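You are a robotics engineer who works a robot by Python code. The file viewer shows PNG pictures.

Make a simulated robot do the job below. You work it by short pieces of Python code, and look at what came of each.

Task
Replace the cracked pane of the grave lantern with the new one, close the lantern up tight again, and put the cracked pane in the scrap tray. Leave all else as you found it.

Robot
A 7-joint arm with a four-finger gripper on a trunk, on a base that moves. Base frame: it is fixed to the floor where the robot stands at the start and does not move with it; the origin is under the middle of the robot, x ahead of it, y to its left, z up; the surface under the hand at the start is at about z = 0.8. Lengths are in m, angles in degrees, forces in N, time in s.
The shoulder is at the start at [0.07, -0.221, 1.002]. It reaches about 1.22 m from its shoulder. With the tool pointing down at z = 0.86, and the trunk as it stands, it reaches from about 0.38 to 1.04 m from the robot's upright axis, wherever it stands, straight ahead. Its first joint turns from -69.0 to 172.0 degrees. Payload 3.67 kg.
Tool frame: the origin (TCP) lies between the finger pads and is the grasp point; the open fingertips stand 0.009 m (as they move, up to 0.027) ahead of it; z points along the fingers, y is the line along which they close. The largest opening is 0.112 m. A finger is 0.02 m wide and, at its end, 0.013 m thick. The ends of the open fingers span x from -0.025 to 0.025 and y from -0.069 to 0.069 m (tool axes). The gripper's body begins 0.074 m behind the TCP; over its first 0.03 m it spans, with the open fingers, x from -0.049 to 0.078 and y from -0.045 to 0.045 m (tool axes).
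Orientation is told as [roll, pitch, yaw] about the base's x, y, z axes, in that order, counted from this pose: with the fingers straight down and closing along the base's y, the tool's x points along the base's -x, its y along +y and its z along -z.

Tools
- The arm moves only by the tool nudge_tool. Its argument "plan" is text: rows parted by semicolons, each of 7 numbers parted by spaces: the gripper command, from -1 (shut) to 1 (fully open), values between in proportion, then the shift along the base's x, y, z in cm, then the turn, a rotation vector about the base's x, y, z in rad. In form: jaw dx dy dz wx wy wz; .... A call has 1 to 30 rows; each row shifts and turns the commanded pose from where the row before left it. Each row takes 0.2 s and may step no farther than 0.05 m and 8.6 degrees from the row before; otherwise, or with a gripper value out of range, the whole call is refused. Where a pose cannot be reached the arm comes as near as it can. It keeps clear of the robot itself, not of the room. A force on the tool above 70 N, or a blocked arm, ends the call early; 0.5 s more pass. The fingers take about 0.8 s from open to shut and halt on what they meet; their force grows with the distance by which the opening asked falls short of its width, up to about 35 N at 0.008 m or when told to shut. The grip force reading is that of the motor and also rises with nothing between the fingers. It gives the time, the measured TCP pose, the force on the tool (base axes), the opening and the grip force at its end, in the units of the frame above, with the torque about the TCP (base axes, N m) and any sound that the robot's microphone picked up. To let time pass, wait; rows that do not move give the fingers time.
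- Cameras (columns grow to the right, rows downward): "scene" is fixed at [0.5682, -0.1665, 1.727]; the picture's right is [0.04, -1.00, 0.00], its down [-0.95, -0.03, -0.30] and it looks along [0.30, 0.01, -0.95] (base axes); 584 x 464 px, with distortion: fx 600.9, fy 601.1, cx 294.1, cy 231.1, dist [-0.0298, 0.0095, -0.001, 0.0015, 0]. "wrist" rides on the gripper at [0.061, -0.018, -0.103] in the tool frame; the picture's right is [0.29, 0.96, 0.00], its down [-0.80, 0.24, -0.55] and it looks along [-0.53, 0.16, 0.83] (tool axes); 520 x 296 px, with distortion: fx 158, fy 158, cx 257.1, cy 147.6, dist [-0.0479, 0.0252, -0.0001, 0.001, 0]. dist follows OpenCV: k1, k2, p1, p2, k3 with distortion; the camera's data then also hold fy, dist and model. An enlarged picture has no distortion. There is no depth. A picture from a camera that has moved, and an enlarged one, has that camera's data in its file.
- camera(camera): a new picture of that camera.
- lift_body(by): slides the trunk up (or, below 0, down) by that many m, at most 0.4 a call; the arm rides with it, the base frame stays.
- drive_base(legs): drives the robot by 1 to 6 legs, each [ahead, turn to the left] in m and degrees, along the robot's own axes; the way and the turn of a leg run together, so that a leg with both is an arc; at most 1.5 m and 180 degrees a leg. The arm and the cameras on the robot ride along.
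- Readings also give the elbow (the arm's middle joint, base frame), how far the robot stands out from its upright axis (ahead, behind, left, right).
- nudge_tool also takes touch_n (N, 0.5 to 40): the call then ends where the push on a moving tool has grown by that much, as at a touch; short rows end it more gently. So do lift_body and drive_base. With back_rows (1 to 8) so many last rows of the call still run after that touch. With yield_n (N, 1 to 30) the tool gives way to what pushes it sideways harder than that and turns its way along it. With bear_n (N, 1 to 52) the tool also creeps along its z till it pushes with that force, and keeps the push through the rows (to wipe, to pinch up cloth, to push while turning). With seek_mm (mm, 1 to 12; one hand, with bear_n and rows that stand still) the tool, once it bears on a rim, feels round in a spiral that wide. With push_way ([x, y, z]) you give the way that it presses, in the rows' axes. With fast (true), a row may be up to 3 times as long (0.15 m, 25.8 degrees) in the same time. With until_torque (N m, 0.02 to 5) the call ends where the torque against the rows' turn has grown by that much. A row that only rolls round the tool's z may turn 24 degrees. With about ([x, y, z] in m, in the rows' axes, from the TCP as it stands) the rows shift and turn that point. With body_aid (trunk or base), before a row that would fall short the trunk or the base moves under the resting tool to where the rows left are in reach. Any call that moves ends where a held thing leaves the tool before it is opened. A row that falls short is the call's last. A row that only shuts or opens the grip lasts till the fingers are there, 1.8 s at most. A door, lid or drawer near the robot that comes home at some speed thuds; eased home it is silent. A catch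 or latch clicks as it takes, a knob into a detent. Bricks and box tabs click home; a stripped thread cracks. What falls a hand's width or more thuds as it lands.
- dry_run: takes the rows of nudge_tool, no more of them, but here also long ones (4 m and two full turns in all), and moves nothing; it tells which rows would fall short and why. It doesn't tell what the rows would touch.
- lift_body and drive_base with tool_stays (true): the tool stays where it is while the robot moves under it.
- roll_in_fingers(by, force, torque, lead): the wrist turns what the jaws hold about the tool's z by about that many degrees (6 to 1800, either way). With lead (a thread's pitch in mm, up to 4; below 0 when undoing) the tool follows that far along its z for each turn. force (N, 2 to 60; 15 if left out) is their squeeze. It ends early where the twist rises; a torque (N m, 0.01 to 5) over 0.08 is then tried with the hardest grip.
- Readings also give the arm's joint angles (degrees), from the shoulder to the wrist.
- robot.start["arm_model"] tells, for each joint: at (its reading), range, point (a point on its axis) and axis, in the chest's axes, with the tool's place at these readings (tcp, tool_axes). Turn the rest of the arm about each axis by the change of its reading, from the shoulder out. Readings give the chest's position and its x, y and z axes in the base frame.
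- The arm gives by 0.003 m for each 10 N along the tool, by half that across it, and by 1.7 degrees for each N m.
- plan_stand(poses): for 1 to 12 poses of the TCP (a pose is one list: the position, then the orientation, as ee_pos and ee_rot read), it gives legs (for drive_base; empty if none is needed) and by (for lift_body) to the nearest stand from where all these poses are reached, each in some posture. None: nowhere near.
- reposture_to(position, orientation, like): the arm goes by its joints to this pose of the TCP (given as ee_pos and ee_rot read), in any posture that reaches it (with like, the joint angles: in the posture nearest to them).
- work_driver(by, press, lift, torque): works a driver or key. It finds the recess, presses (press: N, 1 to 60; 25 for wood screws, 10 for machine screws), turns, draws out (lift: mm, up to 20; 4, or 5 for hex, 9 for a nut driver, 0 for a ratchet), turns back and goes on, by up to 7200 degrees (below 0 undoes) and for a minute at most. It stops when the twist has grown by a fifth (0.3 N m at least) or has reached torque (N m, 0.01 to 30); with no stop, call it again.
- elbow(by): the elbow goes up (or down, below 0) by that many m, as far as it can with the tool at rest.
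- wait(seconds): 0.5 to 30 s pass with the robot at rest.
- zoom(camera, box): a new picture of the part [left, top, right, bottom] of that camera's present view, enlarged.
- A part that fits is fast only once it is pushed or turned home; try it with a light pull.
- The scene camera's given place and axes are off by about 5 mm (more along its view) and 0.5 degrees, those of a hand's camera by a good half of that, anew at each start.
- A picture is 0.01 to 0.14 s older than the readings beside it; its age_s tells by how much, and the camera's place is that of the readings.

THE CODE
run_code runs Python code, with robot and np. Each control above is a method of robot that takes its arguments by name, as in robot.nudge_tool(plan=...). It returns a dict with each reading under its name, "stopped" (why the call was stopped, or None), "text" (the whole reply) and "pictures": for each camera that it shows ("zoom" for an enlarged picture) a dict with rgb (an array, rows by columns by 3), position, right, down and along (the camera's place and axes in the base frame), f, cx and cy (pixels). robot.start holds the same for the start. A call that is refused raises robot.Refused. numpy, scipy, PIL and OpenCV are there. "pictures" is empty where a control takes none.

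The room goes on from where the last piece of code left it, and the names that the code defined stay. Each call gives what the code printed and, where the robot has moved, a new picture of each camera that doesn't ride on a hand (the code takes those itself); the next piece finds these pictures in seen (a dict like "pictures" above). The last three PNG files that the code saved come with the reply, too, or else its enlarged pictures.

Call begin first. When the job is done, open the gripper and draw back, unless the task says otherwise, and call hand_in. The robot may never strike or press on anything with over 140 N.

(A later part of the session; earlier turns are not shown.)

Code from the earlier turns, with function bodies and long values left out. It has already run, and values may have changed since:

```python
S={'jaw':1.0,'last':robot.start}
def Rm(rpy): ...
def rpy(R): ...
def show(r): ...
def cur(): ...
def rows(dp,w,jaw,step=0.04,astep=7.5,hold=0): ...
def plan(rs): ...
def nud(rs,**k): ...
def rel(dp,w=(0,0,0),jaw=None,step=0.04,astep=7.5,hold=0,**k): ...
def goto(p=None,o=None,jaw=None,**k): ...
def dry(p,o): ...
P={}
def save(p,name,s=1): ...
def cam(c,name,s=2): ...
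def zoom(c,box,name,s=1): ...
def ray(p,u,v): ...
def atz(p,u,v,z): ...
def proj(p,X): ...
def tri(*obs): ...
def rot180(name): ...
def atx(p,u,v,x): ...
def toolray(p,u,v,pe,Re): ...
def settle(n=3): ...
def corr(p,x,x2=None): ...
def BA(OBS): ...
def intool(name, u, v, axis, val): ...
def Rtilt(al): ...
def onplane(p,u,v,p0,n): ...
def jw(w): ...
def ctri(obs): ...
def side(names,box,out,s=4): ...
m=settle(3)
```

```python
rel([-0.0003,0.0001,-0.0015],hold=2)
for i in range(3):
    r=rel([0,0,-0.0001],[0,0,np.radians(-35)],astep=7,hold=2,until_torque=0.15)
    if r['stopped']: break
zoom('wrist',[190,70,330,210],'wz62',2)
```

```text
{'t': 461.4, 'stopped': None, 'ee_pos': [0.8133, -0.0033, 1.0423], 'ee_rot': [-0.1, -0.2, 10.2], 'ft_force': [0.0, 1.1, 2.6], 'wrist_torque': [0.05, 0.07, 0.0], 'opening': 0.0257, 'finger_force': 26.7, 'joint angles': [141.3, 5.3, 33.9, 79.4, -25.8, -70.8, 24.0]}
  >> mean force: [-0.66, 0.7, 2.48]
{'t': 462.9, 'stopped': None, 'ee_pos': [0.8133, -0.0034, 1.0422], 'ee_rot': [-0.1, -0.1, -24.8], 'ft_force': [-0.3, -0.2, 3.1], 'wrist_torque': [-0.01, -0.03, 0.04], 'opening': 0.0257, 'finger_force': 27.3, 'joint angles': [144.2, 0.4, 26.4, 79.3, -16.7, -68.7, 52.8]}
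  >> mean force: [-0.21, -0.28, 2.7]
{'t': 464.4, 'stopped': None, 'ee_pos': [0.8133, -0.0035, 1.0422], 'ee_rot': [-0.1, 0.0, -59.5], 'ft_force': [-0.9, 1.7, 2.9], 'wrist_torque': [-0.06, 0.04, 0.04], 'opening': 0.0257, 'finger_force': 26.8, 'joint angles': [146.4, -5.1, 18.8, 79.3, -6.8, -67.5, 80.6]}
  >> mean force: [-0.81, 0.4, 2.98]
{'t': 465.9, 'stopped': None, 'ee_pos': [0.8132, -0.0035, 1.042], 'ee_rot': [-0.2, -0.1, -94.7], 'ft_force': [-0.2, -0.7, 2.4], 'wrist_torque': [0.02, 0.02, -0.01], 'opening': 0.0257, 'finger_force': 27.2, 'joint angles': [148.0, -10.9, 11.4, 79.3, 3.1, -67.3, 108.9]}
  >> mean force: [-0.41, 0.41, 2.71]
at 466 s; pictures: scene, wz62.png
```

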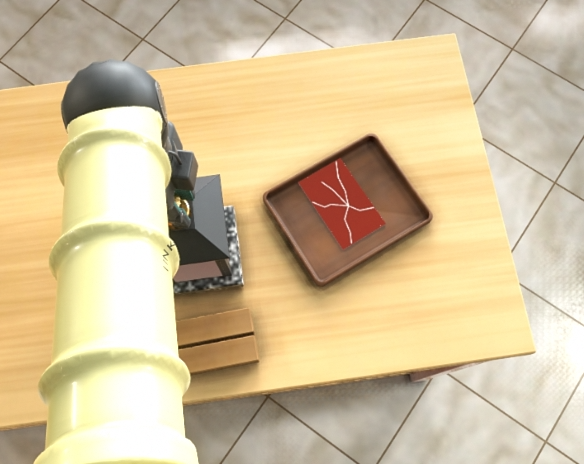

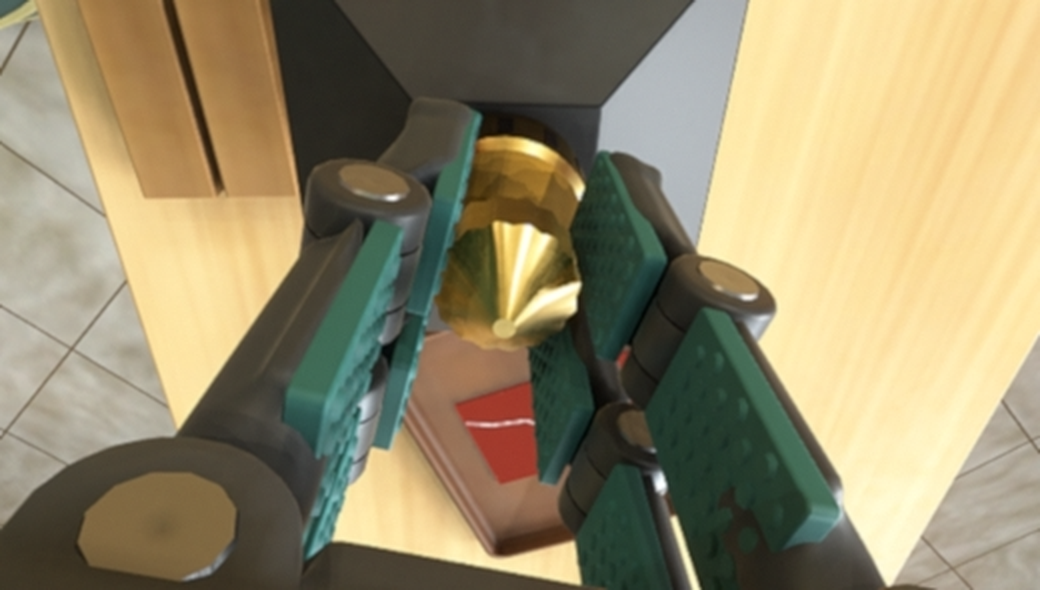

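```python
r=robot.roll_in_fingers(by=1080,force=15,lead=1.0); print(r['text']); S['last']=r
zoom('wrist',[190,70,330,210],'wz63',2)
```

```text
t: 524.0
ee_pos: [0.8128, -0.0016, 1.0405]
ee_rot: [0.2, 0.5, -85.0]
ft_force: [-0.3, -0.5, 0.6]
mean force: [-0.27, 0.2, -0.19]
wrist_torque: [-0.02, 0.02, -0.03]
opening: 0.038
finger_force: 0.1
joint angles: [148.5, -13.7, 7.5, 79.6, 8.8, -67.1, 95.4]
elbow: [0.3616, -0.0942, 1.4151]
trunk travel left (down, up): [-0.451, 0.389]
robot x, y, heading: [0.0017, -0.0017, 0.1]
stands out: [0.868, 0.28, 0.3, 0.302]
chest position: [0.001, -0.0001, 1.0025]
chest axes: [[1.0, 0.0, -0.0001], [0.0, 1.0, 0.0], [0.0001, 0.0, 1.0]]
fingers rolled: 890.0
strokes: 6
at 524 s; pictures: scene, wz63.png
```

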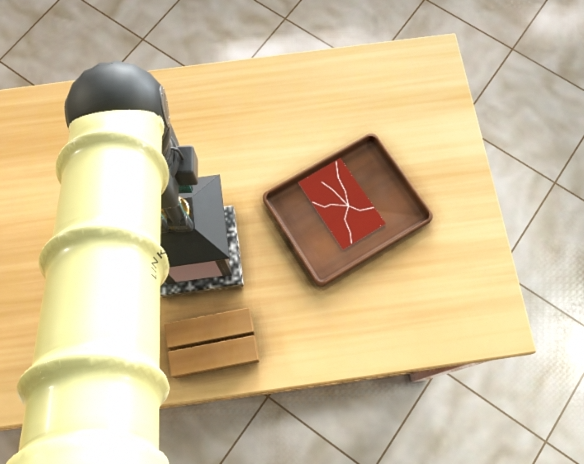

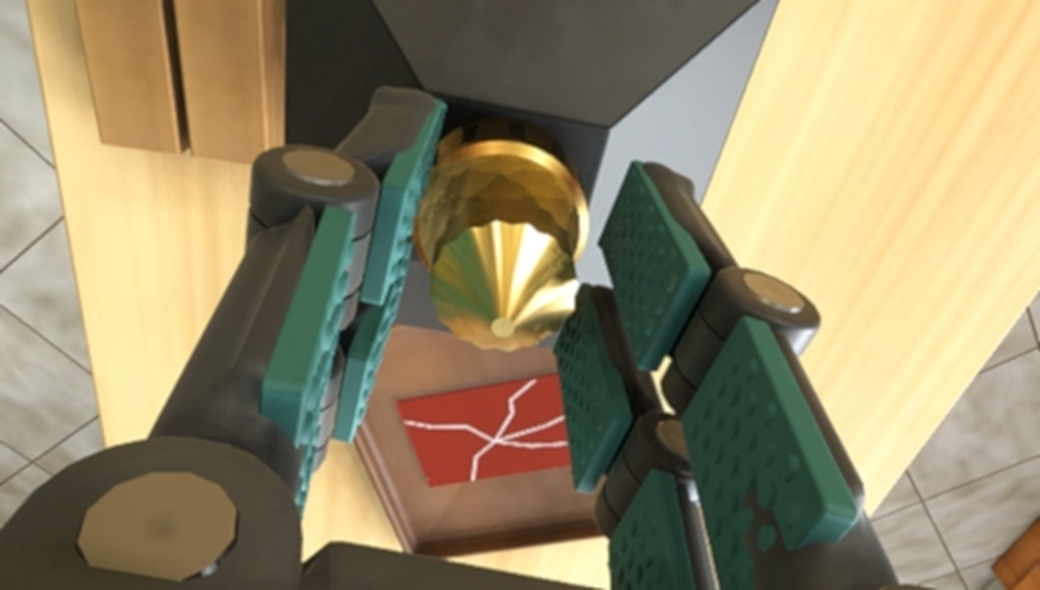

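```python
r=robot.roll_in_fingers(by=720,force=15,lead=1.0); print(r['text']); S['last']=r
zoom('wrist',[190,70,330,210],'wz64',2)
```

```text
t: 581.9
ee_pos: [0.813, -0.0024, 1.0386]
ee_rot: [-0.3, -0.3, 85.8]
ft_force: [0.2, 0.4, -0.2]
mean force: [-0.21, 0.62, 0.25]
wrist_torque: [0.01, -0.03, 0.01]
opening: 0.038
finger_force: 0.1
joint angles: [138.3, 9.1, 40.2, 79.6, -32.8, -72.7, -47.1]
elbow: [0.4327, -0.2812, 1.3724]
trunk travel left (down, up): [-0.451, 0.389]
robot x, y, heading: [0.0017, -0.0018, 0.1]
stands out: [0.875, 0.28, 0.3, 0.373]
chest position: [0.0011, -0.0004, 1.0027]
chest axes: [[1.0, 0.0, -0.0002], [0.0, 1.0, 0.0002], [0.0002, -0.0002, 1.0]]
fingers rolled: 488.0
strokes: 7
stopped: it turns too hard, or the strokes slip, at about 0.37 N m
at 582 s; pictures: scene, wz64.png
```

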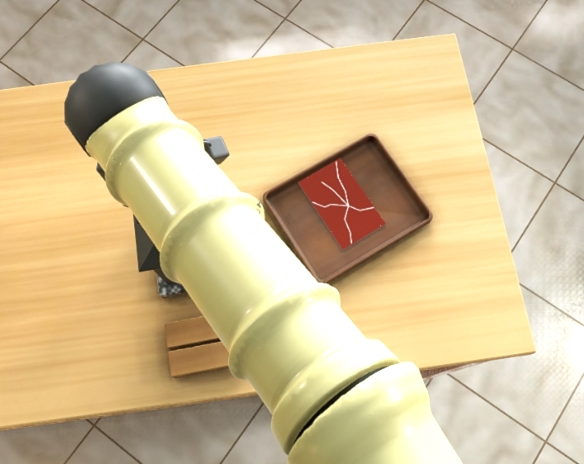

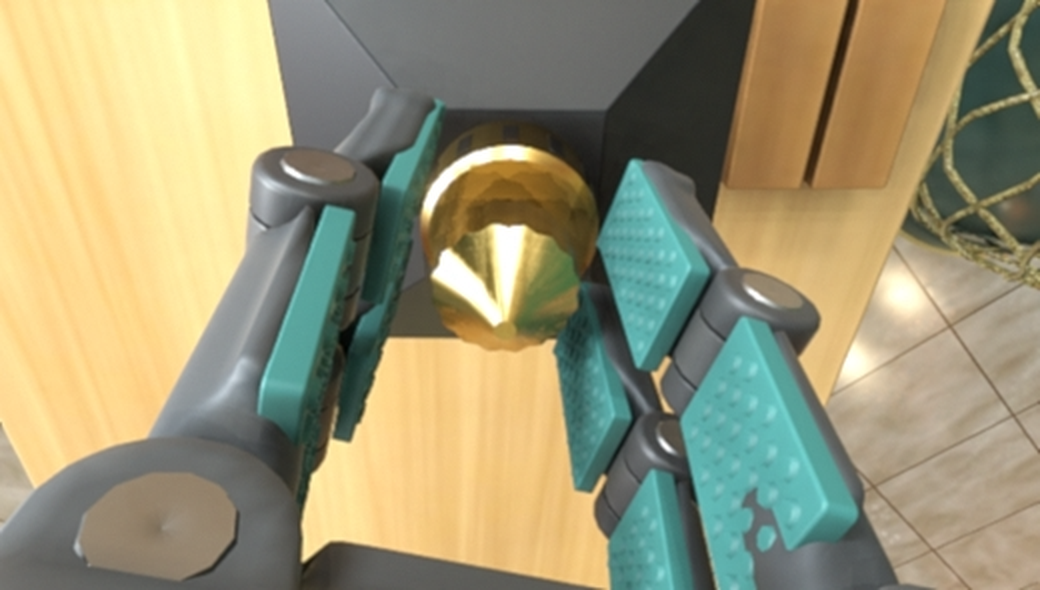

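```python
rel([0,-0.0006,0],jaw=-0.45,hold=1)
rel([0,0,0],jaw=-0.66,hold=4)
n=0
for i in range(5):
    r=rel([0,0,0],[0,0,np.radians(-0.6)],hold=2); n+=1
    if abs(r['wrist_torque'][2])>0.2: break
rel([0,0,0],jaw=-0.5,hold=2)
rel([0,0,0],jaw=0.0,hold=2)
rel([0,0,0.07],step=0.02)
goto([0.76,-0.01,1.12],[0,0,0])
goto([0.72,-0.015,1.10],[0,-45,0],jaw=1)
goto([0.722,-0.0172,1.0396],[-0.4,-45,0.3],hold=2)
zoom('wrist',[200,110,300,190],'wz65',2)
zoom('wrist',[190,30,320,130],'wz65b',2)
side(['wz3a','wz65'],(400,0,780,420),'cmp',1)
```

```text
{'t': 582.7, 'stopped': None, 'ee_pos': [0.8118, -0.003, 1.0391], 'ee_rot': [-0.2, -0.3, 85.8], 'ft_force': [-0.4, -0.6, 0.6], 'wrist_torque': [0.01, 0.0, 0.0], 'opening': 0.0314, 'finger_force': 0.0, 'joint angles': [138.4, 9.2, 40.2, 79.7, -32.8, -72.7, -47.1]}
{'t': 584.5, 'stopped': None, 'ee_pos': [0.8121, -0.0031, 1.039], 'ee_rot': [-0.1, -0.4, 86.0], 'ft_force': [-1.0, 0.8, 1.1], 'wrist_torque': [0.01, 0.01, 0.08], 'opening': 0.0259, 'finger_force': 20.7, 'joint angles': [138.3, 9.2, 40.2, 79.7, -32.8, -72.7, -47.3]}
  >> mean force: [-0.36, 0.31, 0.58]
{'t': 585.2, 'stopped': None, 'ee_pos': [0.8121, -0.003, 1.039], 'ee_rot': [-0.1, -0.5, 85.6], 'ft_force': [-0.9, 0.0, -0.1], 'wrist_torque': [-0.03, 0.02, 0.1], 'opening': 0.0259, 'finger_force': 20.9, 'joint angles': [138.4, 9.2, 40.2, 79.7, -32.7, -72.7, -47.0]}
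  >> mean force: [-0.61, 1.65, 0.73]
{'t': 585.9, 'stopped': None, 'ee_pos': [0.8121, -0.0029, 1.039], 'ee_rot': [-0.1, -0.5, 84.8], 'ft_force': [-1.1, 2.4, 0.6], 'wrist_torque': [0.02, 0.0, 0.11], 'opening': 0.0259, 'finger_force': 20.5, 'joint angles': [138.4, 9.1, 40.0, 79.7, -32.5, -72.6, -46.3]}
  >> mean force: [-0.95, 1.71, 0.54]
{'t': 586.6, 'stopped': None, 'ee_pos': [0.8121, -0.0027, 1.039], 'ee_rot': [-0.1, -0.4, 84.2], 'ft_force': [-0.8, 1.6, 0.4], 'wrist_torque': [0.0, 0.01, 0.02], 'opening': 0.0259, 'finger_force': 20.3, 'joint angles': [138.5, 9.0, 39.9, 79.7, -32.3, -72.6, -45.8]}
  >> mean force: [-0.74, 1.16, 0.76]
{'t': 587.3, 'stopped': None, 'ee_pos': [0.8121, -0.0026, 1.039], 'ee_rot': [0.0, -0.5, 83.8], 'ft_force': [-1.0, 0.7, 0.8], 'wrist_torque': [0.0, 0.0, 0.08], 'opening': 0.0259, 'finger_force': 20.5, 'joint angles': [138.5, 8.9, 39.8, 79.6, -32.2, -72.5, -45.4]}
  >> mean force: [-0.64, 1.03, 0.39]
{'t': 588.0, 'stopped': None, 'ee_pos': [0.8121, -0.0025, 1.039], 'ee_rot': [-0.1, -0.4, 82.9], 'ft_force': [-1.2, 1.8, 0.5], 'wrist_torque': [-0.01, -0.02, 0.14], 'opening': 0.0254, 'finger_force': 20.3, 'joint angles': [138.6, 8.8, 39.6, 79.6, -32.0, -72.5, -44.7]}
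  >> mean force: [-0.73, 1.19, -0.07]
{'t': 588.8, 'stopped': None, 'ee_pos': [0.8123, -0.0035, 1.0388], 'ee_rot': [-0.1, -0.4, 82.8], 'ft_force': [0.2, -0.3, 0.6], 'wrist_torque': [0.01, -0.01, -0.02], 'opening': 0.0274, 'finger_force': 0.0, 'joint angles': [138.6, 8.9, 39.6, 79.7, -32.0, -72.5, -44.8]}
  >> mean force: [-0.27, 0.65, -0.09]
{'t': 589.8, 'stopped': None, 'ee_pos': [0.8131, -0.0023, 1.0385], 'ee_rot': [-0.1, -0.4, 82.8], 'ft_force': [-0.1, 0.5, -1.2], 'wrist_torque': [-0.01, 0.0, -0.03], 'opening': 0.0555, 'finger_force': 0.1, 'joint angles': [138.6, 8.9, 39.6, 79.6, -32.0, -72.4, -44.8]}
  >> mean force: [-0.05, 0.19, -0.31]
{'t': 591.0, 'stopped': None, 'ee_pos': [0.8118, -0.002, 1.1099], 'ee_rot': [-0.1, -0.5, 82.9], 'ft_force': [-0.4, 0.1, -0.5], 'wrist_torque': [0.0, 0.02, 0.0], 'opening': 0.0555, 'finger_force': 0.1, 'joint angles': [141.1, 8.2, 40.6, 74.6, -29.8, -79.0, -46.6]}
{'t': 594.2, 'stopped': None, 'ee_pos': [0.7597, -0.0088, 1.118], 'ee_rot': [-0.1, -0.1, 0.0], 'ft_force': [-0.1, 0.9, 0.8], 'wrist_torque': [-0.05, 0.0, 0.02], 'opening': 0.0555, 'finger_force': 0.0, 'joint angles': [153.4, -1.1, 23.1, 83.1, -9.7, -72.1, 24.3]}
{'t': 596.0, 'stopped': None, 'ee_pos': [0.7225, -0.0164, 1.1006], 'ee_rot': [0.3, -44.5, -0.4], 'ft_force': [-0.3, -0.8, 0.2], 'wrist_torque': [-0.04, 0.02, 0.01], 'opening': 0.1117, 'finger_force': 0.0, 'joint angles': [169.6, -1.2, 24.0, 115.6, -59.2, -22.0, 72.9]}
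{'t': 597.2, 'stopped': None, 'ee_pos': [0.7203, -0.0173, 1.0386], 'ee_rot': [-0.3, -45.1, 0.6], 'ft_force': [-0.3, -0.4, 1.0], 'wrist_torque': [-0.01, 0.02, 0.01], 'opening': 0.1117, 'finger_force': 0.1, 'joint angles': [169.3, -11.4, 17.8, 119.7, -64.2, -9.4, 82.8]}
  >> mean force: [0.07, -0.02, -0.53]
at 597 s; pictures: scene, wz65.png, wz65b.png, cmp.png
```

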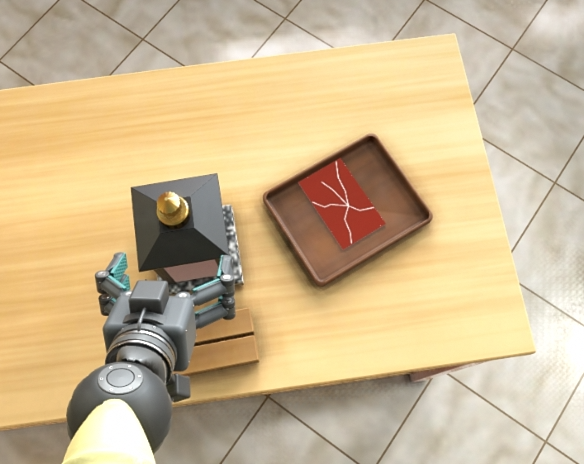

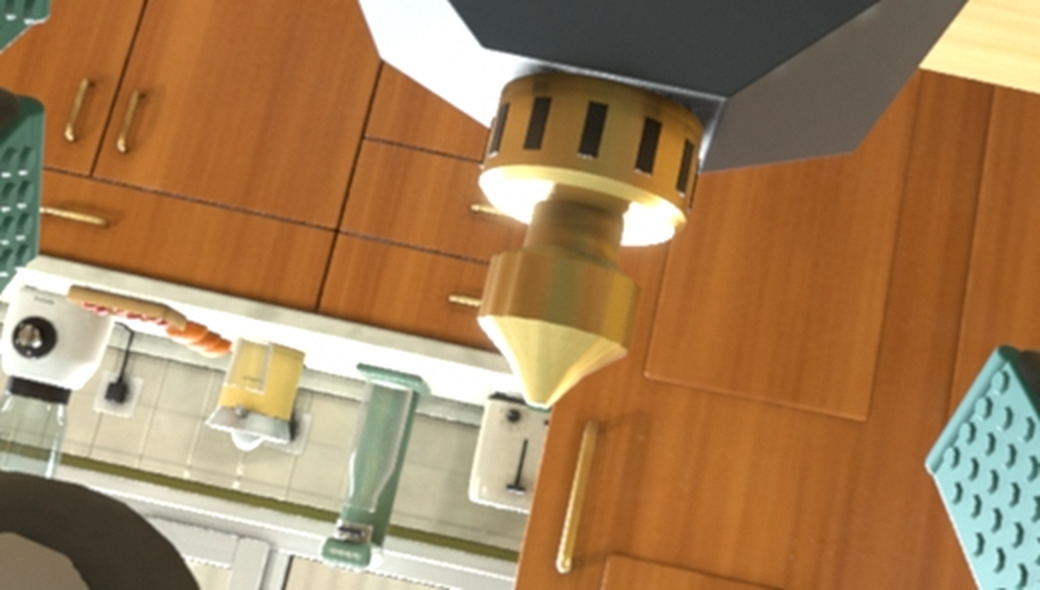

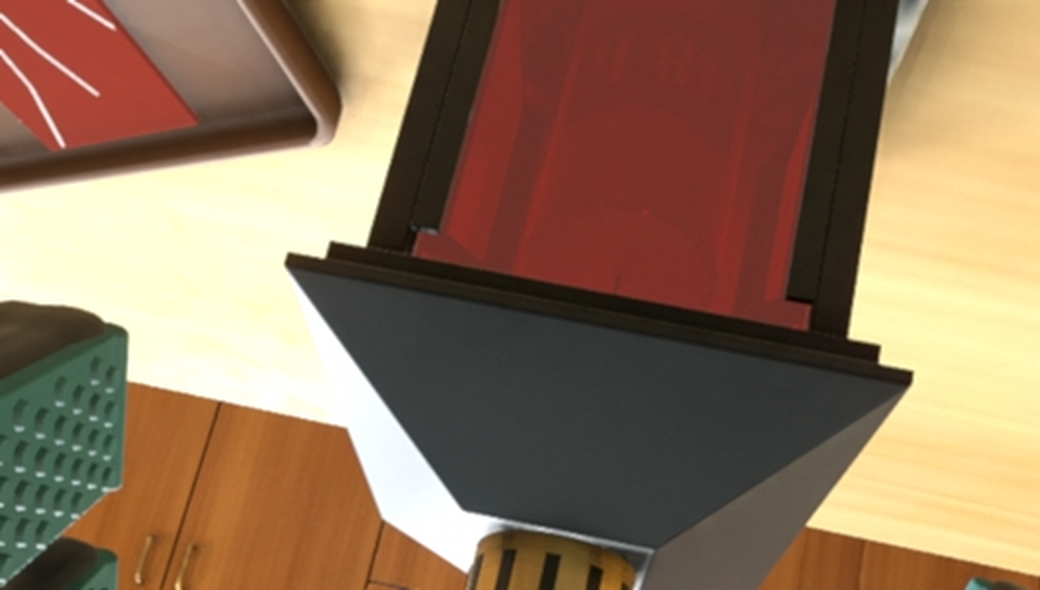

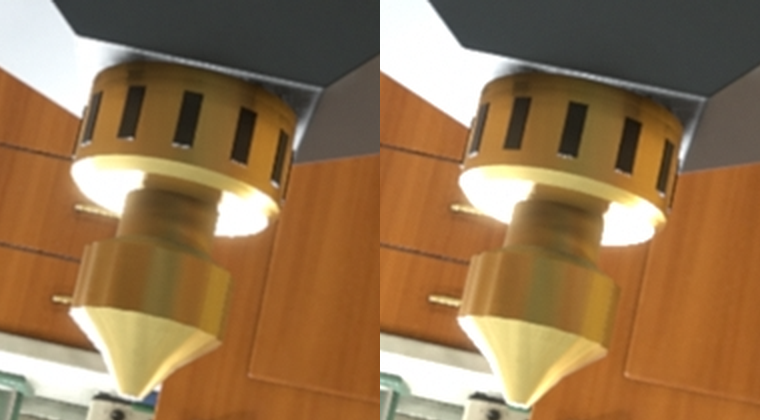

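```python
a2=P['wz65']
goto([0.72,-0.015,1.10],[0,-45,0])
goto([0.80,-0.003,1.11],[0,0,10.4],jaw=0)
goto([0.8128,-0.0015,1.085],[0,0,10.4],hold=2)
m=settle(3)
goto([0.8128,-0.0015,1.0385],[0,0,10.4],step=0.01,touch_n=4)
rel([0,0,0],hold=2)
zoom('wrist',[190,70,330,210],'wz66',2)
side(['wz6','wz66'],(400,100,620,370),'cmp',2)
```

```text
{'t': 598.2, 'stopped': None, 'ee_pos': [0.7214, -0.0156, 1.101], 'ee_rot': [-0.6, -45.1, 0.2], 'ft_force': [-0.5, 0.9, 0.9], 'wrist_torque': [-0.01, -0.01, -0.02], 'opening': 0.1117, 'finger_force': 0.0, 'joint angles': [169.6, -1.0, 24.6, 115.9, -61.8, -22.7, 75.1]}
{'t': 600.0, 'stopped': None, 'ee_pos': [0.8001, -0.0032, 1.1103], 'ee_rot': [0.4, 0.4, 10.4], 'ft_force': [0.7, 0.5, 0.6], 'wrist_torque': [0.01, -0.03, 0.01], 'opening': 0.0562, 'finger_force': 0.0, 'joint angles': [140.8, 10.3, 43.5, 76.7, -32.5, -79.9, 28.5]}
{'t': 601.0, 'stopped': None, 'ee_pos': [0.8126, -0.0017, 1.0841], 'ee_rot': [-0.3, -0.3, 10.4], 'ft_force': [-0.8, 0.2, 0.5], 'wrist_torque': [0.02, 0.0, 0.03], 'opening': 0.0562, 'finger_force': 0.0, 'joint angles': [139.0, 9.9, 43.3, 76.9, -34.3, -77.7, 29.0]}
  >> mean force: [0.31, 0.05, -0.17]
avg [ 0.8118 -0.001   1.0838] [-0.3, -0.5, 10.4]
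{'t': 605.6, 'stopped': None, 'ee_pos': [0.8132, -0.002, 1.0396], 'ee_rot': [-0.2, 0.2, 10.5], 'ft_force': [-0.3, 1.0, -0.2], 'wrist_torque': [-0.02, 0.02, 0.01], 'opening': 0.0562, 'finger_force': 0.0, 'joint angles': [137.1, 10.0, 42.5, 79.2, -35.3, -74.4, 29.8]}
{'t': 606.2, 'stopped': None, 'ee_pos': [0.8132, -0.0019, 1.0396], 'ee_rot': [-0.2, 0.2, 10.5], 'ft_force': [-0.2, 0.4, -0.5], 'wrist_torque': [-0.03, 0.01, 0.03], 'opening': 0.0562, 'finger_force': 0.0, 'joint angles': [137.1, 10.0, 42.5, 79.2, -35.3, -74.4, 29.8]}
  >> mean force: [0.09, -0.19, -0.28]
at 606 s; pictures: scene, wz66.png, cmp.png
```

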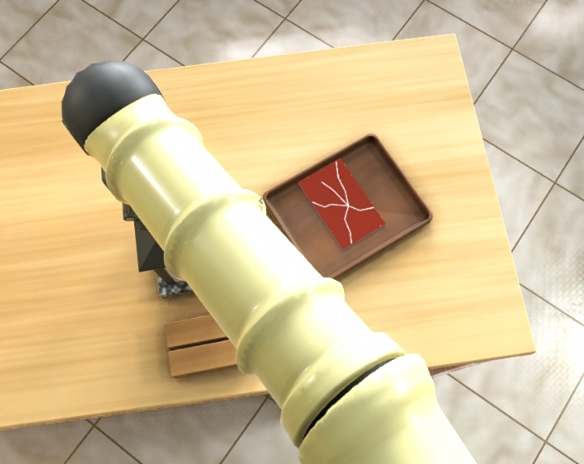

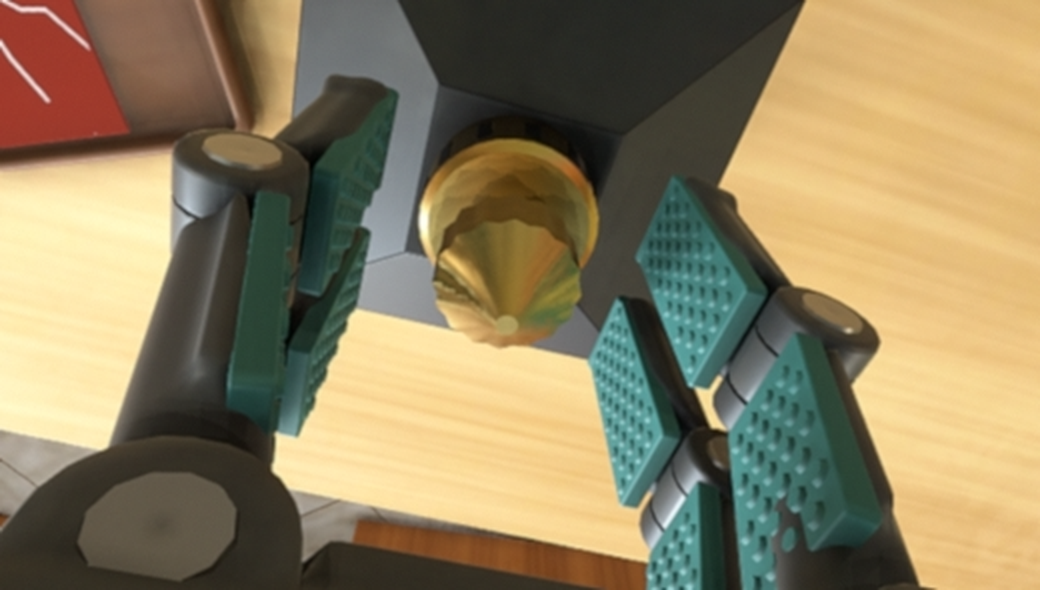

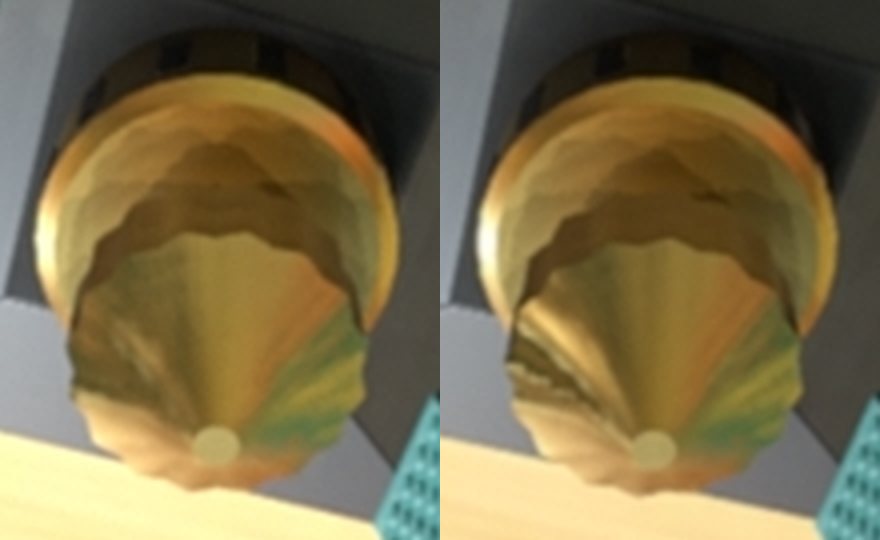

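```python
rel([0,0.0003,-0.0005],jaw=-0.35,hold=1)
rel([0,0,0],jaw=-0.5,hold=2)
rel([0,0,0],jaw=-0.75,hold=4)
zoom('wrist',[190,70,330,210],'wz67',2)
def tq():
    return np.mean([robot.wait(seconds=0.5)['wrist_torque'][2] for _ in range(3)])
print(tq())
for i in range(8):
    r=robot.nudge_tool(plan=plan(rows([0,0,0],[0,0,np.radians(-1.5)],S['jaw'],hold=1))); S['last']=r
    t=tq(); print(i,r['ee_rot'],r['ft_force'],r['opening'],round(t,3),[l for l in r['text'].split('\n') if 'sound' in l])
    if t>0.24: break
zoom('wrist',[190,70,330,210],'wz68',2)
```

```text
{'t': 607.1, 'stopped': None, 'ee_pos': [0.8131, -0.002, 1.0381], 'ee_rot': [0.1, 0.2, 10.4], 'ft_force': [0.1, -1.0, -0.3], 'wrist_torque': [0.03, 0.01, 0.0], 'opening': 0.0364, 'finger_force': 0.0, 'joint angles': [137.0, 10.2, 42.5, 79.3, -35.2, -74.2, 29.8]}
{'t': 608.0, 'stopped': None, 'ee_pos': [0.8131, -0.0006, 1.0394], 'ee_rot': [0.1, 0.3, 10.4], 'ft_force': [0.3, 0.1, -0.4], 'wrist_torque': [0.02, 0.0, 0.03], 'opening': 0.0281, 'finger_force': 0.1, 'joint angles': [137.0, 10.1, 42.6, 79.2, -35.1, -74.2, 29.8]}
  >> mean force: [-0.11, 0.11, 0.3]
{'t': 609.4, 'stopped': None, 'ee_pos': [0.8133, -0.0007, 1.0393], 'ee_rot': [0.2, 0.3, 10.3], 'ft_force': [0.5, 1.5, -1.1], 'wrist_torque': [0.02, -0.02, -0.06], 'opening': 0.0263, 'finger_force': 34.3, 'joint angles': [137.0, 10.1, 42.5, 79.2, -35.1, -74.2, 29.8]}
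  >> mean force: [-0.07, 0.7, 0.21]
-0.03333333333333333
0 [0.3, 0.2, 9.0] [-1.4, 1.2, 0.1] 0.0258 0.077 []
1 [0.3, 0.1, 7.9] [-1.0, 1.1, -0.3] 0.0258 0.117 []
2 [0.3, 0.2, 6.5] [-0.7, 1.6, 0.4] 0.0258 0.133 []
3 [0.3, 0.0, 5.0] [-0.7, 0.0, 1.3] 0.0258 0.143 []
4 [0.3, 0.2, 3.6] [-0.6, 1.2, -0.2] 0.0258 0.163 []
5 [0.2, 0.1, 2.1] [-1.5, 0.9, 0.4] 0.0258 0.147 []
6 [0.3, 0.0, 0.4] [-1.3, 0.8, 0.4] 0.0258 0.143 []
7 [0.2, 0.1, -1.0] [-1.1, 1.7, 0.9] 0.0258 0.157 []
at 627 s; pictures: scene, wz67.png, wz68.png
```

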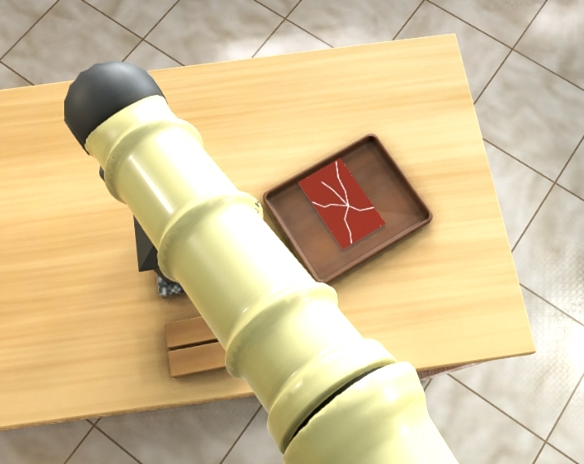

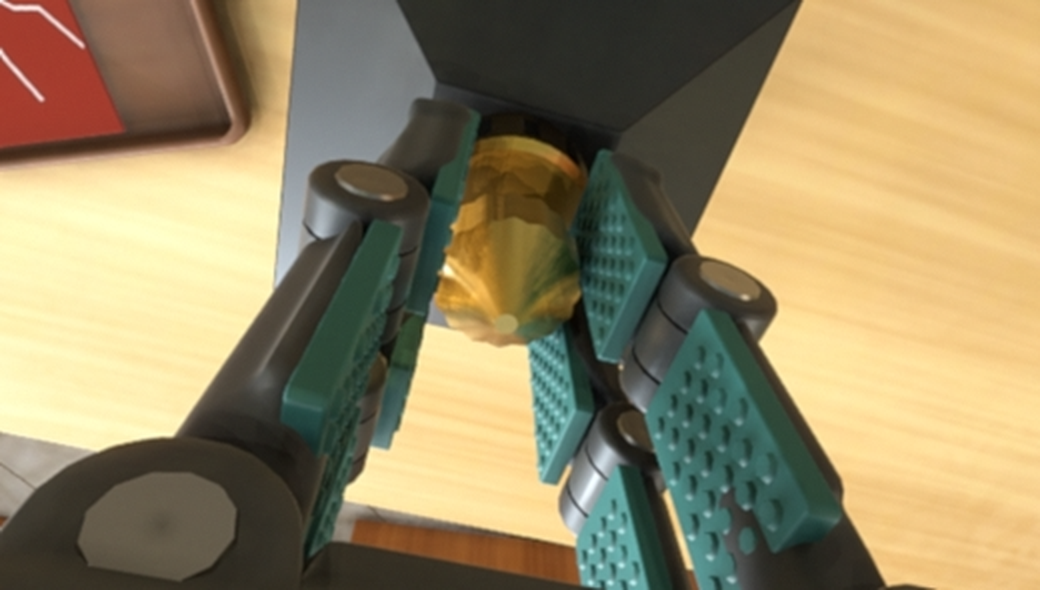

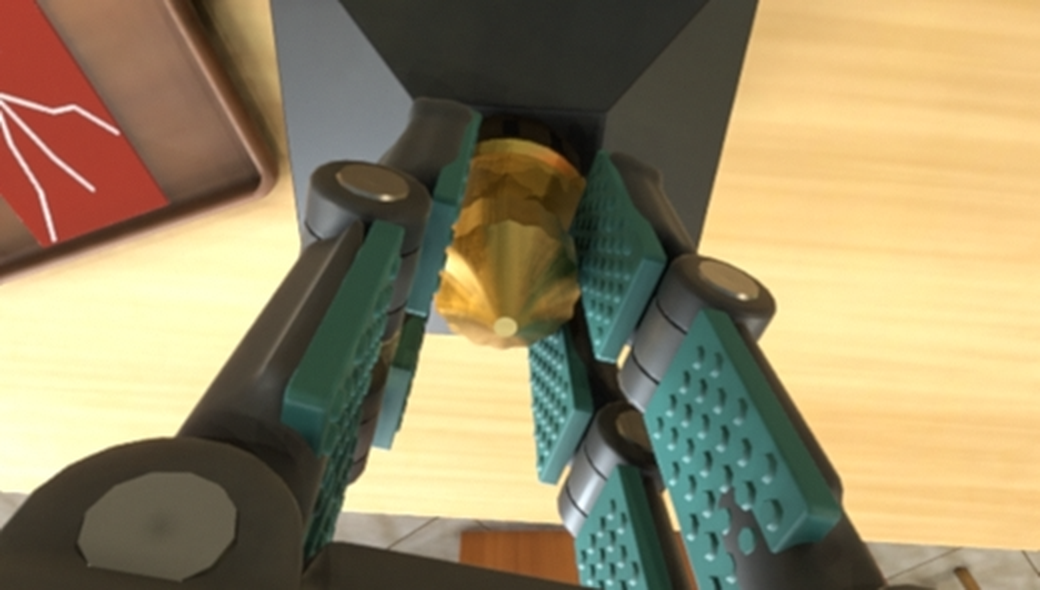

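```python
for i in range(8):
    r=robot.nudge_tool(plan=plan(rows([0,0,0],[0,0,np.radians(-2)],S['jaw'],hold=1))); S['last']=r
    t=tq(); print(i,r['ee_pos'],r['ee_rot'],r['ft_force'],r['opening'],round(t,3),[l for l in r['text'].split('\n') if 'sound' in l])
    if t>0.2: break
zoom('wrist',[190,70,330,210],'wz69',2)
side(['wz67','wz68','wz69'],(420,170,600,370),'cmp',2)
```

```text
0 [0.8127, -0.0009, 1.0392] [0.3, 0.1, -2.8] [-0.4, -0.5, 1.3] 0.0258 0.167 []
1 [0.8127, -0.001, 1.0392] [0.2, 0.1, -5.0] [-0.4, 0.3, 0.7] 0.0258 0.153 []
2 [0.813, -0.0019, 1.0386] [0.3, 0.0, -7.1] [-2.2, 0.2, 1.7] 0.0258 0.143 []
3 [0.813, -0.0018, 1.0386] [0.1, 0.1, -9.1] [-0.3, 1.7, 0.6] 0.0252 0.147 []
4 [0.813, -0.0018, 1.0386] [0.1, 0.1, -11.0] [-0.2, -0.4, -0.2] 0.0252 0.17 []
5 [0.813, -0.0018, 1.0386] [0.2, 0.1, -12.9] [0.0, 0.8, 0.7] 0.0252 0.18 []
6 [0.813, -0.0019, 1.0386] [0.1, 0.2, -14.8] [-0.8, 0.2, 0.4] 0.0252 0.17 []
7 [0.813, -0.0019, 1.0386] [0.1, 0.2, -17.0] [-1.6, -0.1, 0.3] 0.0252 0.163 []
at 643 s; pictures: scene, wz69.png, cmp.png
```

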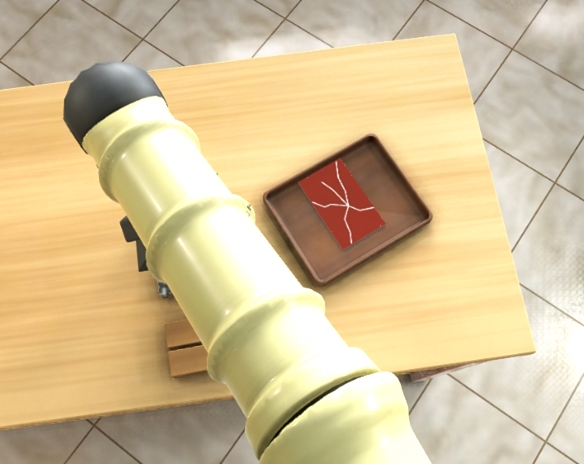

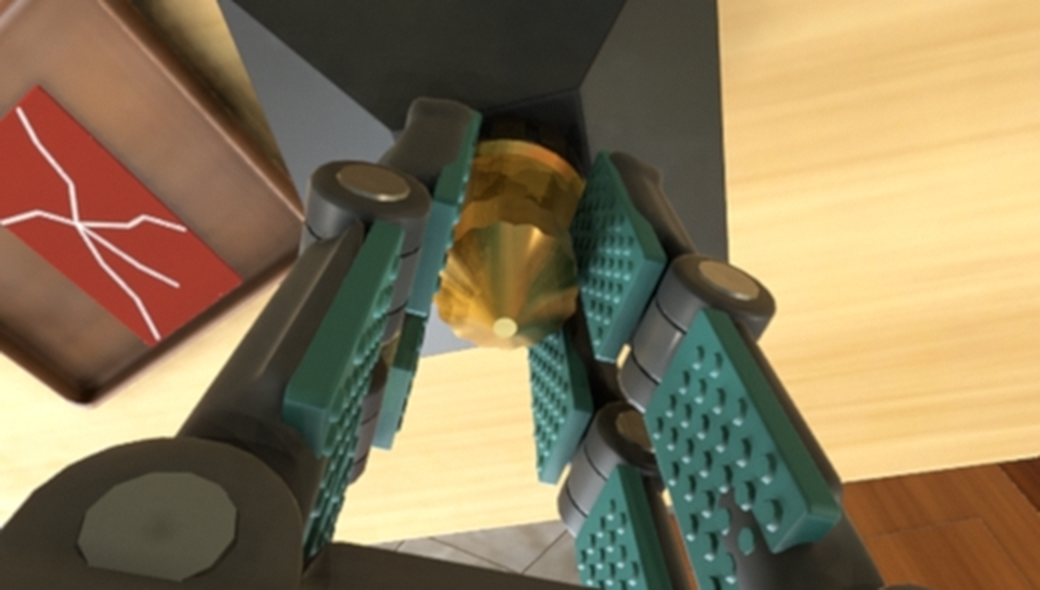

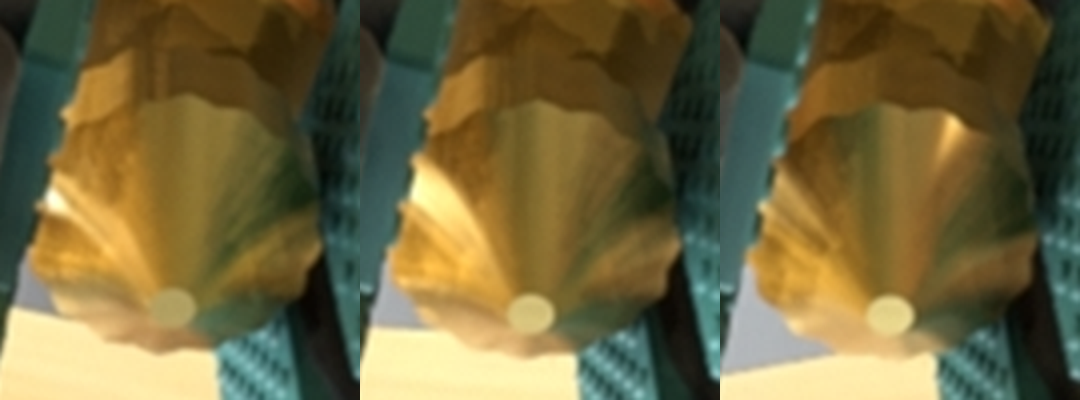

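```python
rel([0,0,0],jaw=-1,hold=2)
r=rel([0,0,0],[0,0,np.radians(-24)],astep=1.5,until_torque=0.15)
print(r['text']); print(tq())
zoom('wrist',[190,70,330,210],'wz70',2)
side(['wz69','wz70'],(420,170,600,370),'cmp',3)
```

```text
{'t': 644.0, 'stopped': None, 'ee_pos': [0.813, -0.0019, 1.0386], 'ee_rot': [0.1, 0.2, -17.7], 'ft_force': [-0.7, 1.3, 0.9], 'wrist_torque': [-0.01, 0.01, 0.13], 'opening': 0.0252, 'finger_force': 34.7, 'joint angles': [139.9, 6.9, 36.5, 79.4, -28.5, -71.6, 53.7]}
  >> mean force: [-0.68, 0.79, 0.33]
{'t': 644.8, 'stopped': 'stopped in row 2: the torque grew by the amount asked; the commanded pose is now the measured one', 'ee_pos': [0.813, -0.0019, 1.0386], 'ee_rot': [0.1, 0.2, -18.1], 'ft_force': [-0.5, 0.2, 0.8], 'wrist_torque': [0.01, 0.02, -0.13], 'opening': 0.0258, 'finger_force': 34.4, 'joint angles': [139.9, 6.8, 36.3, 79.4, -28.3, -71.6, 54.0]}
t: 644.8
ee_pos: [0.813, -0.0019, 1.0386]
ee_rot: [0.1, 0.2, -18.1]
ft_force: [-0.5, 0.2, 0.8]
wrist_torque: [0.01, 0.02, -0.13]
opening: 0.0258
finger_force: 34.4
joint angles: [139.9, 6.8, 36.3, 79.4, -28.3, -71.6, 54.0]
elbow: [0.4286, -0.2608, 1.3808]
joints allow a turn about the tool's z of: [130.0, -250.0]
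trunk travel left (down, up): [-0.452, 0.388]
robot x, y, heading: [0.0017, -0.0018, 0.1]
stands out: [0.877, 0.28, 0.3, 0.351]
chest position: [-0.0001, -0.001, 1.0042]
chest axes: [[1.0, 0.0, -0.0001], [0.0, 1.0, 0.0001], [0.0001, -0.0001, 1.0]]
stopped in row 2: the torque grew by the amount asked; the commanded pose is now the measured one
-0.03333333333333333
at 646 s; pictures: scene, wz70.png, cmp.png
```

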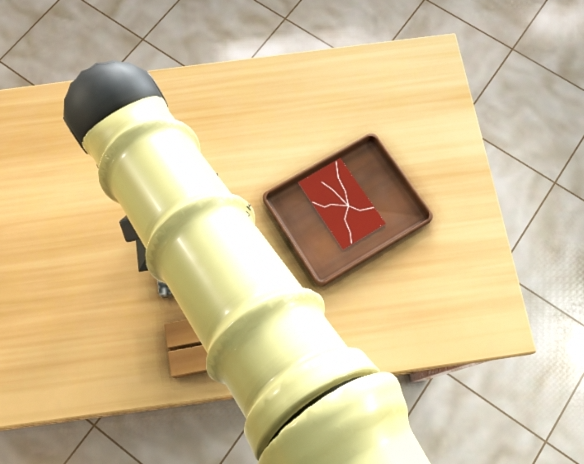

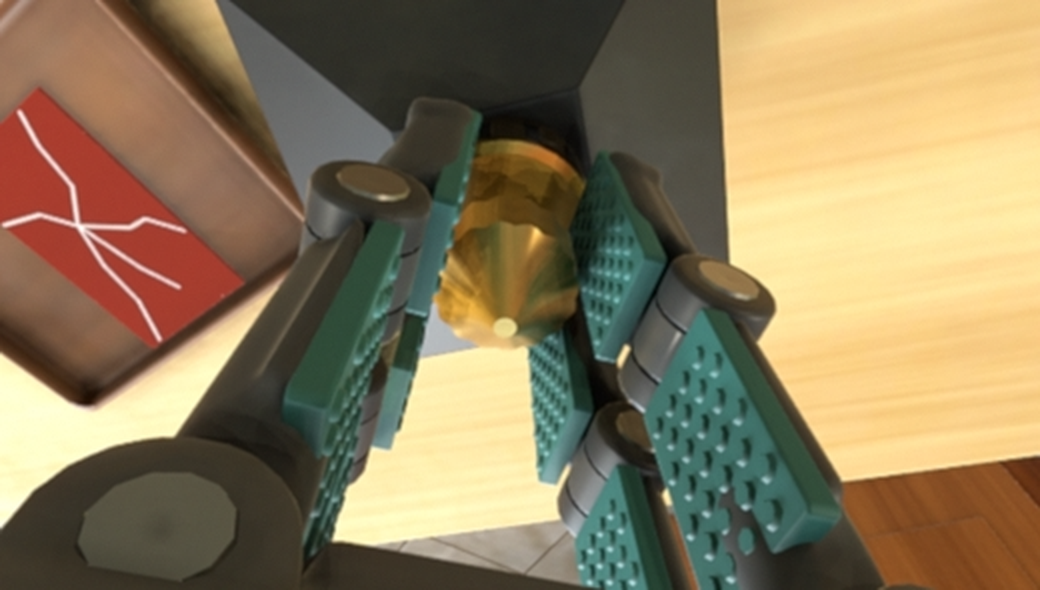

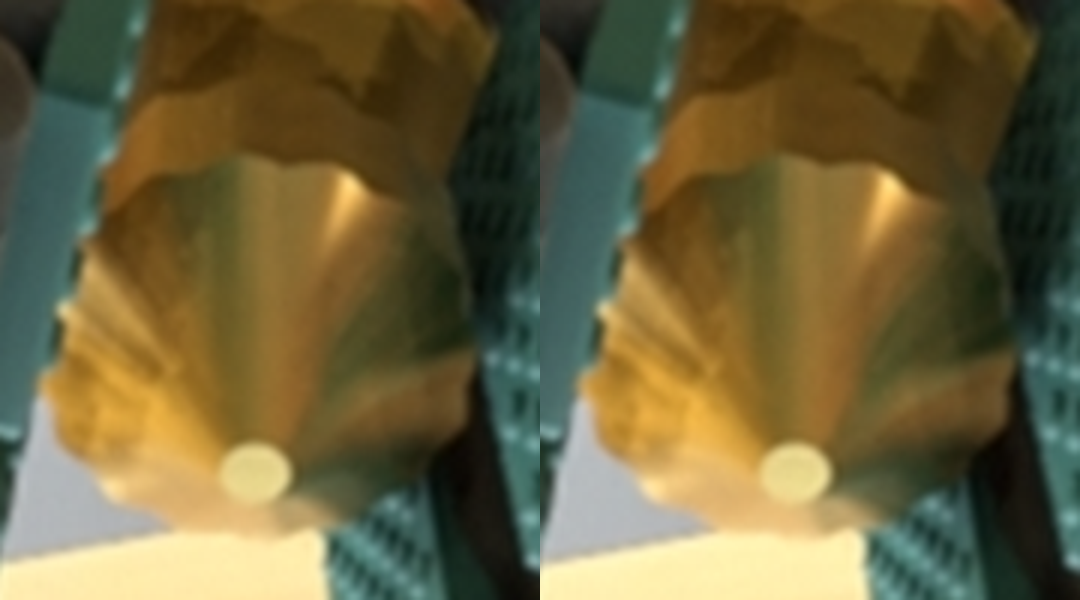

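```python
rel([0,0,0],jaw=-0.5,hold=3)
rel([0,0,0],jaw=0.2,hold=2)
rel([0,0,0.08],step=0.02)
goto([0.72,-0.015,1.12],[0,-30,0],jaw=1)
goto([0.66,-0.015,1.04],[0,-35,5],hold=2)
zoom('wrist',[170,30,350,200],'wz71',2)
goto([0.60,0.0,1.11],[0,0,0])
goto([0.57,0.19,1.11],[0,0,0],hold=2)
zoom('scene',[135,170,235,280],'z19',2)
zoom('scene',[110,110,450,390],'z20',2)
```

```text
{'t': 647.3, 'stopped': None, 'ee_pos': [0.8133, -0.0022, 1.0383], 'ee_rot': [0.0, 0.2, -18.0], 'ft_force': [0.1, -0.8, -0.2], 'wrist_torque': [0.0, 0.0, -0.01], 'opening': 0.028, 'finger_force': 0.1, 'joint angles': [139.9, 6.8, 36.4, 79.4, -28.4, -71.6, 53.8]}
  >> mean force: [-0.4, -0.02, 0.16]
{'t': 648.5, 'stopped': None, 'ee_pos': [0.8129, -0.0019, 1.0385], 'ee_rot': [0.0, 0.2, -18.0], 'ft_force': [0.5, -0.2, 0.1], 'wrist_torque': [0.0, -0.03, 0.01], 'opening': 0.0671, 'finger_force': 0.2, 'joint angles': [139.9, 6.8, 36.4, 79.4, -28.3, -71.6, 53.8]}
  >> mean force: [-0.06, 0.1, -0.14]
{'t': 649.8, 'stopped': None, 'ee_pos': [0.8121, -0.0023, 1.1183], 'ee_rot': [0.0, 0.2, -18.0], 'ft_force': [-0.2, 0.5, -0.2], 'wrist_torque': [0.04, 0.02, 0.0], 'opening': 0.0671, 'finger_force': 0.0, 'joint angles': [142.5, 6.3, 37.7, 73.5, -26.4, -79.3, 52.0]}
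{'t': 651.2, 'stopped': None, 'ee_pos': [0.7218, -0.0156, 1.1198], 'ee_rot': [0.4, -30.2, 0.0], 'ft_force': [0.5, -1.0, -0.6], 'wrist_torque': [0.03, 0.05, 0.02], 'opening': 0.1109, 'finger_force': 0.0, 'joint angles': [162.0, 10.4, 34.3, 106.9, -47.9, -44.1, 56.5]}
{'t': 652.6, 'stopped': None, 'ee_pos': [0.661, -0.0127, 1.0399], 'ee_rot': [-0.3, -34.7, 5.1], 'ft_force': [0.1, -0.5, -0.1], 'wrist_torque': [0.01, 0.02, -0.02], 'opening': 0.1109, 'finger_force': 0.0, 'joint angles': [167.1, 5.1, 29.1, 121.8, -57.2, -26.1, 67.1]}
  >> mean force: [-0.37, 0.29, -0.67]
{'t': 654.1, 'stopped': None, 'ee_pos': [0.5975, -0.0014, 1.1089], 'ee_rot': [0.3, -0.1, 0.0], 'ft_force': [0.1, -0.6, -0.2], 'wrist_torque': [-0.02, -0.01, -0.02], 'opening': 0.1109, 'finger_force': 0.1, 'joint angles': [158.2, 16.0, 43.7, 106.4, -28.1, -69.9, 49.5]}
{'t': 655.8, 'stopped': None, 'ee_pos': [0.5719, 0.1916, 1.1111], 'ee_rot': [-0.3, -0.1, 0.0], 'ft_force': [0.4, 1.0, 0.7], 'wrist_torque': [-0.01, 0.01, -0.02], 'opening': 0.1109, 'finger_force': 0.1, 'joint angles': [155.0, -0.3, 52.6, 95.4, -21.0, -70.0, 57.3]}
  >> mean force: [-0.01, 0.63, 0.2]
at 656 s; pictures: scene, wz71.png, z19.png, z20.png
```

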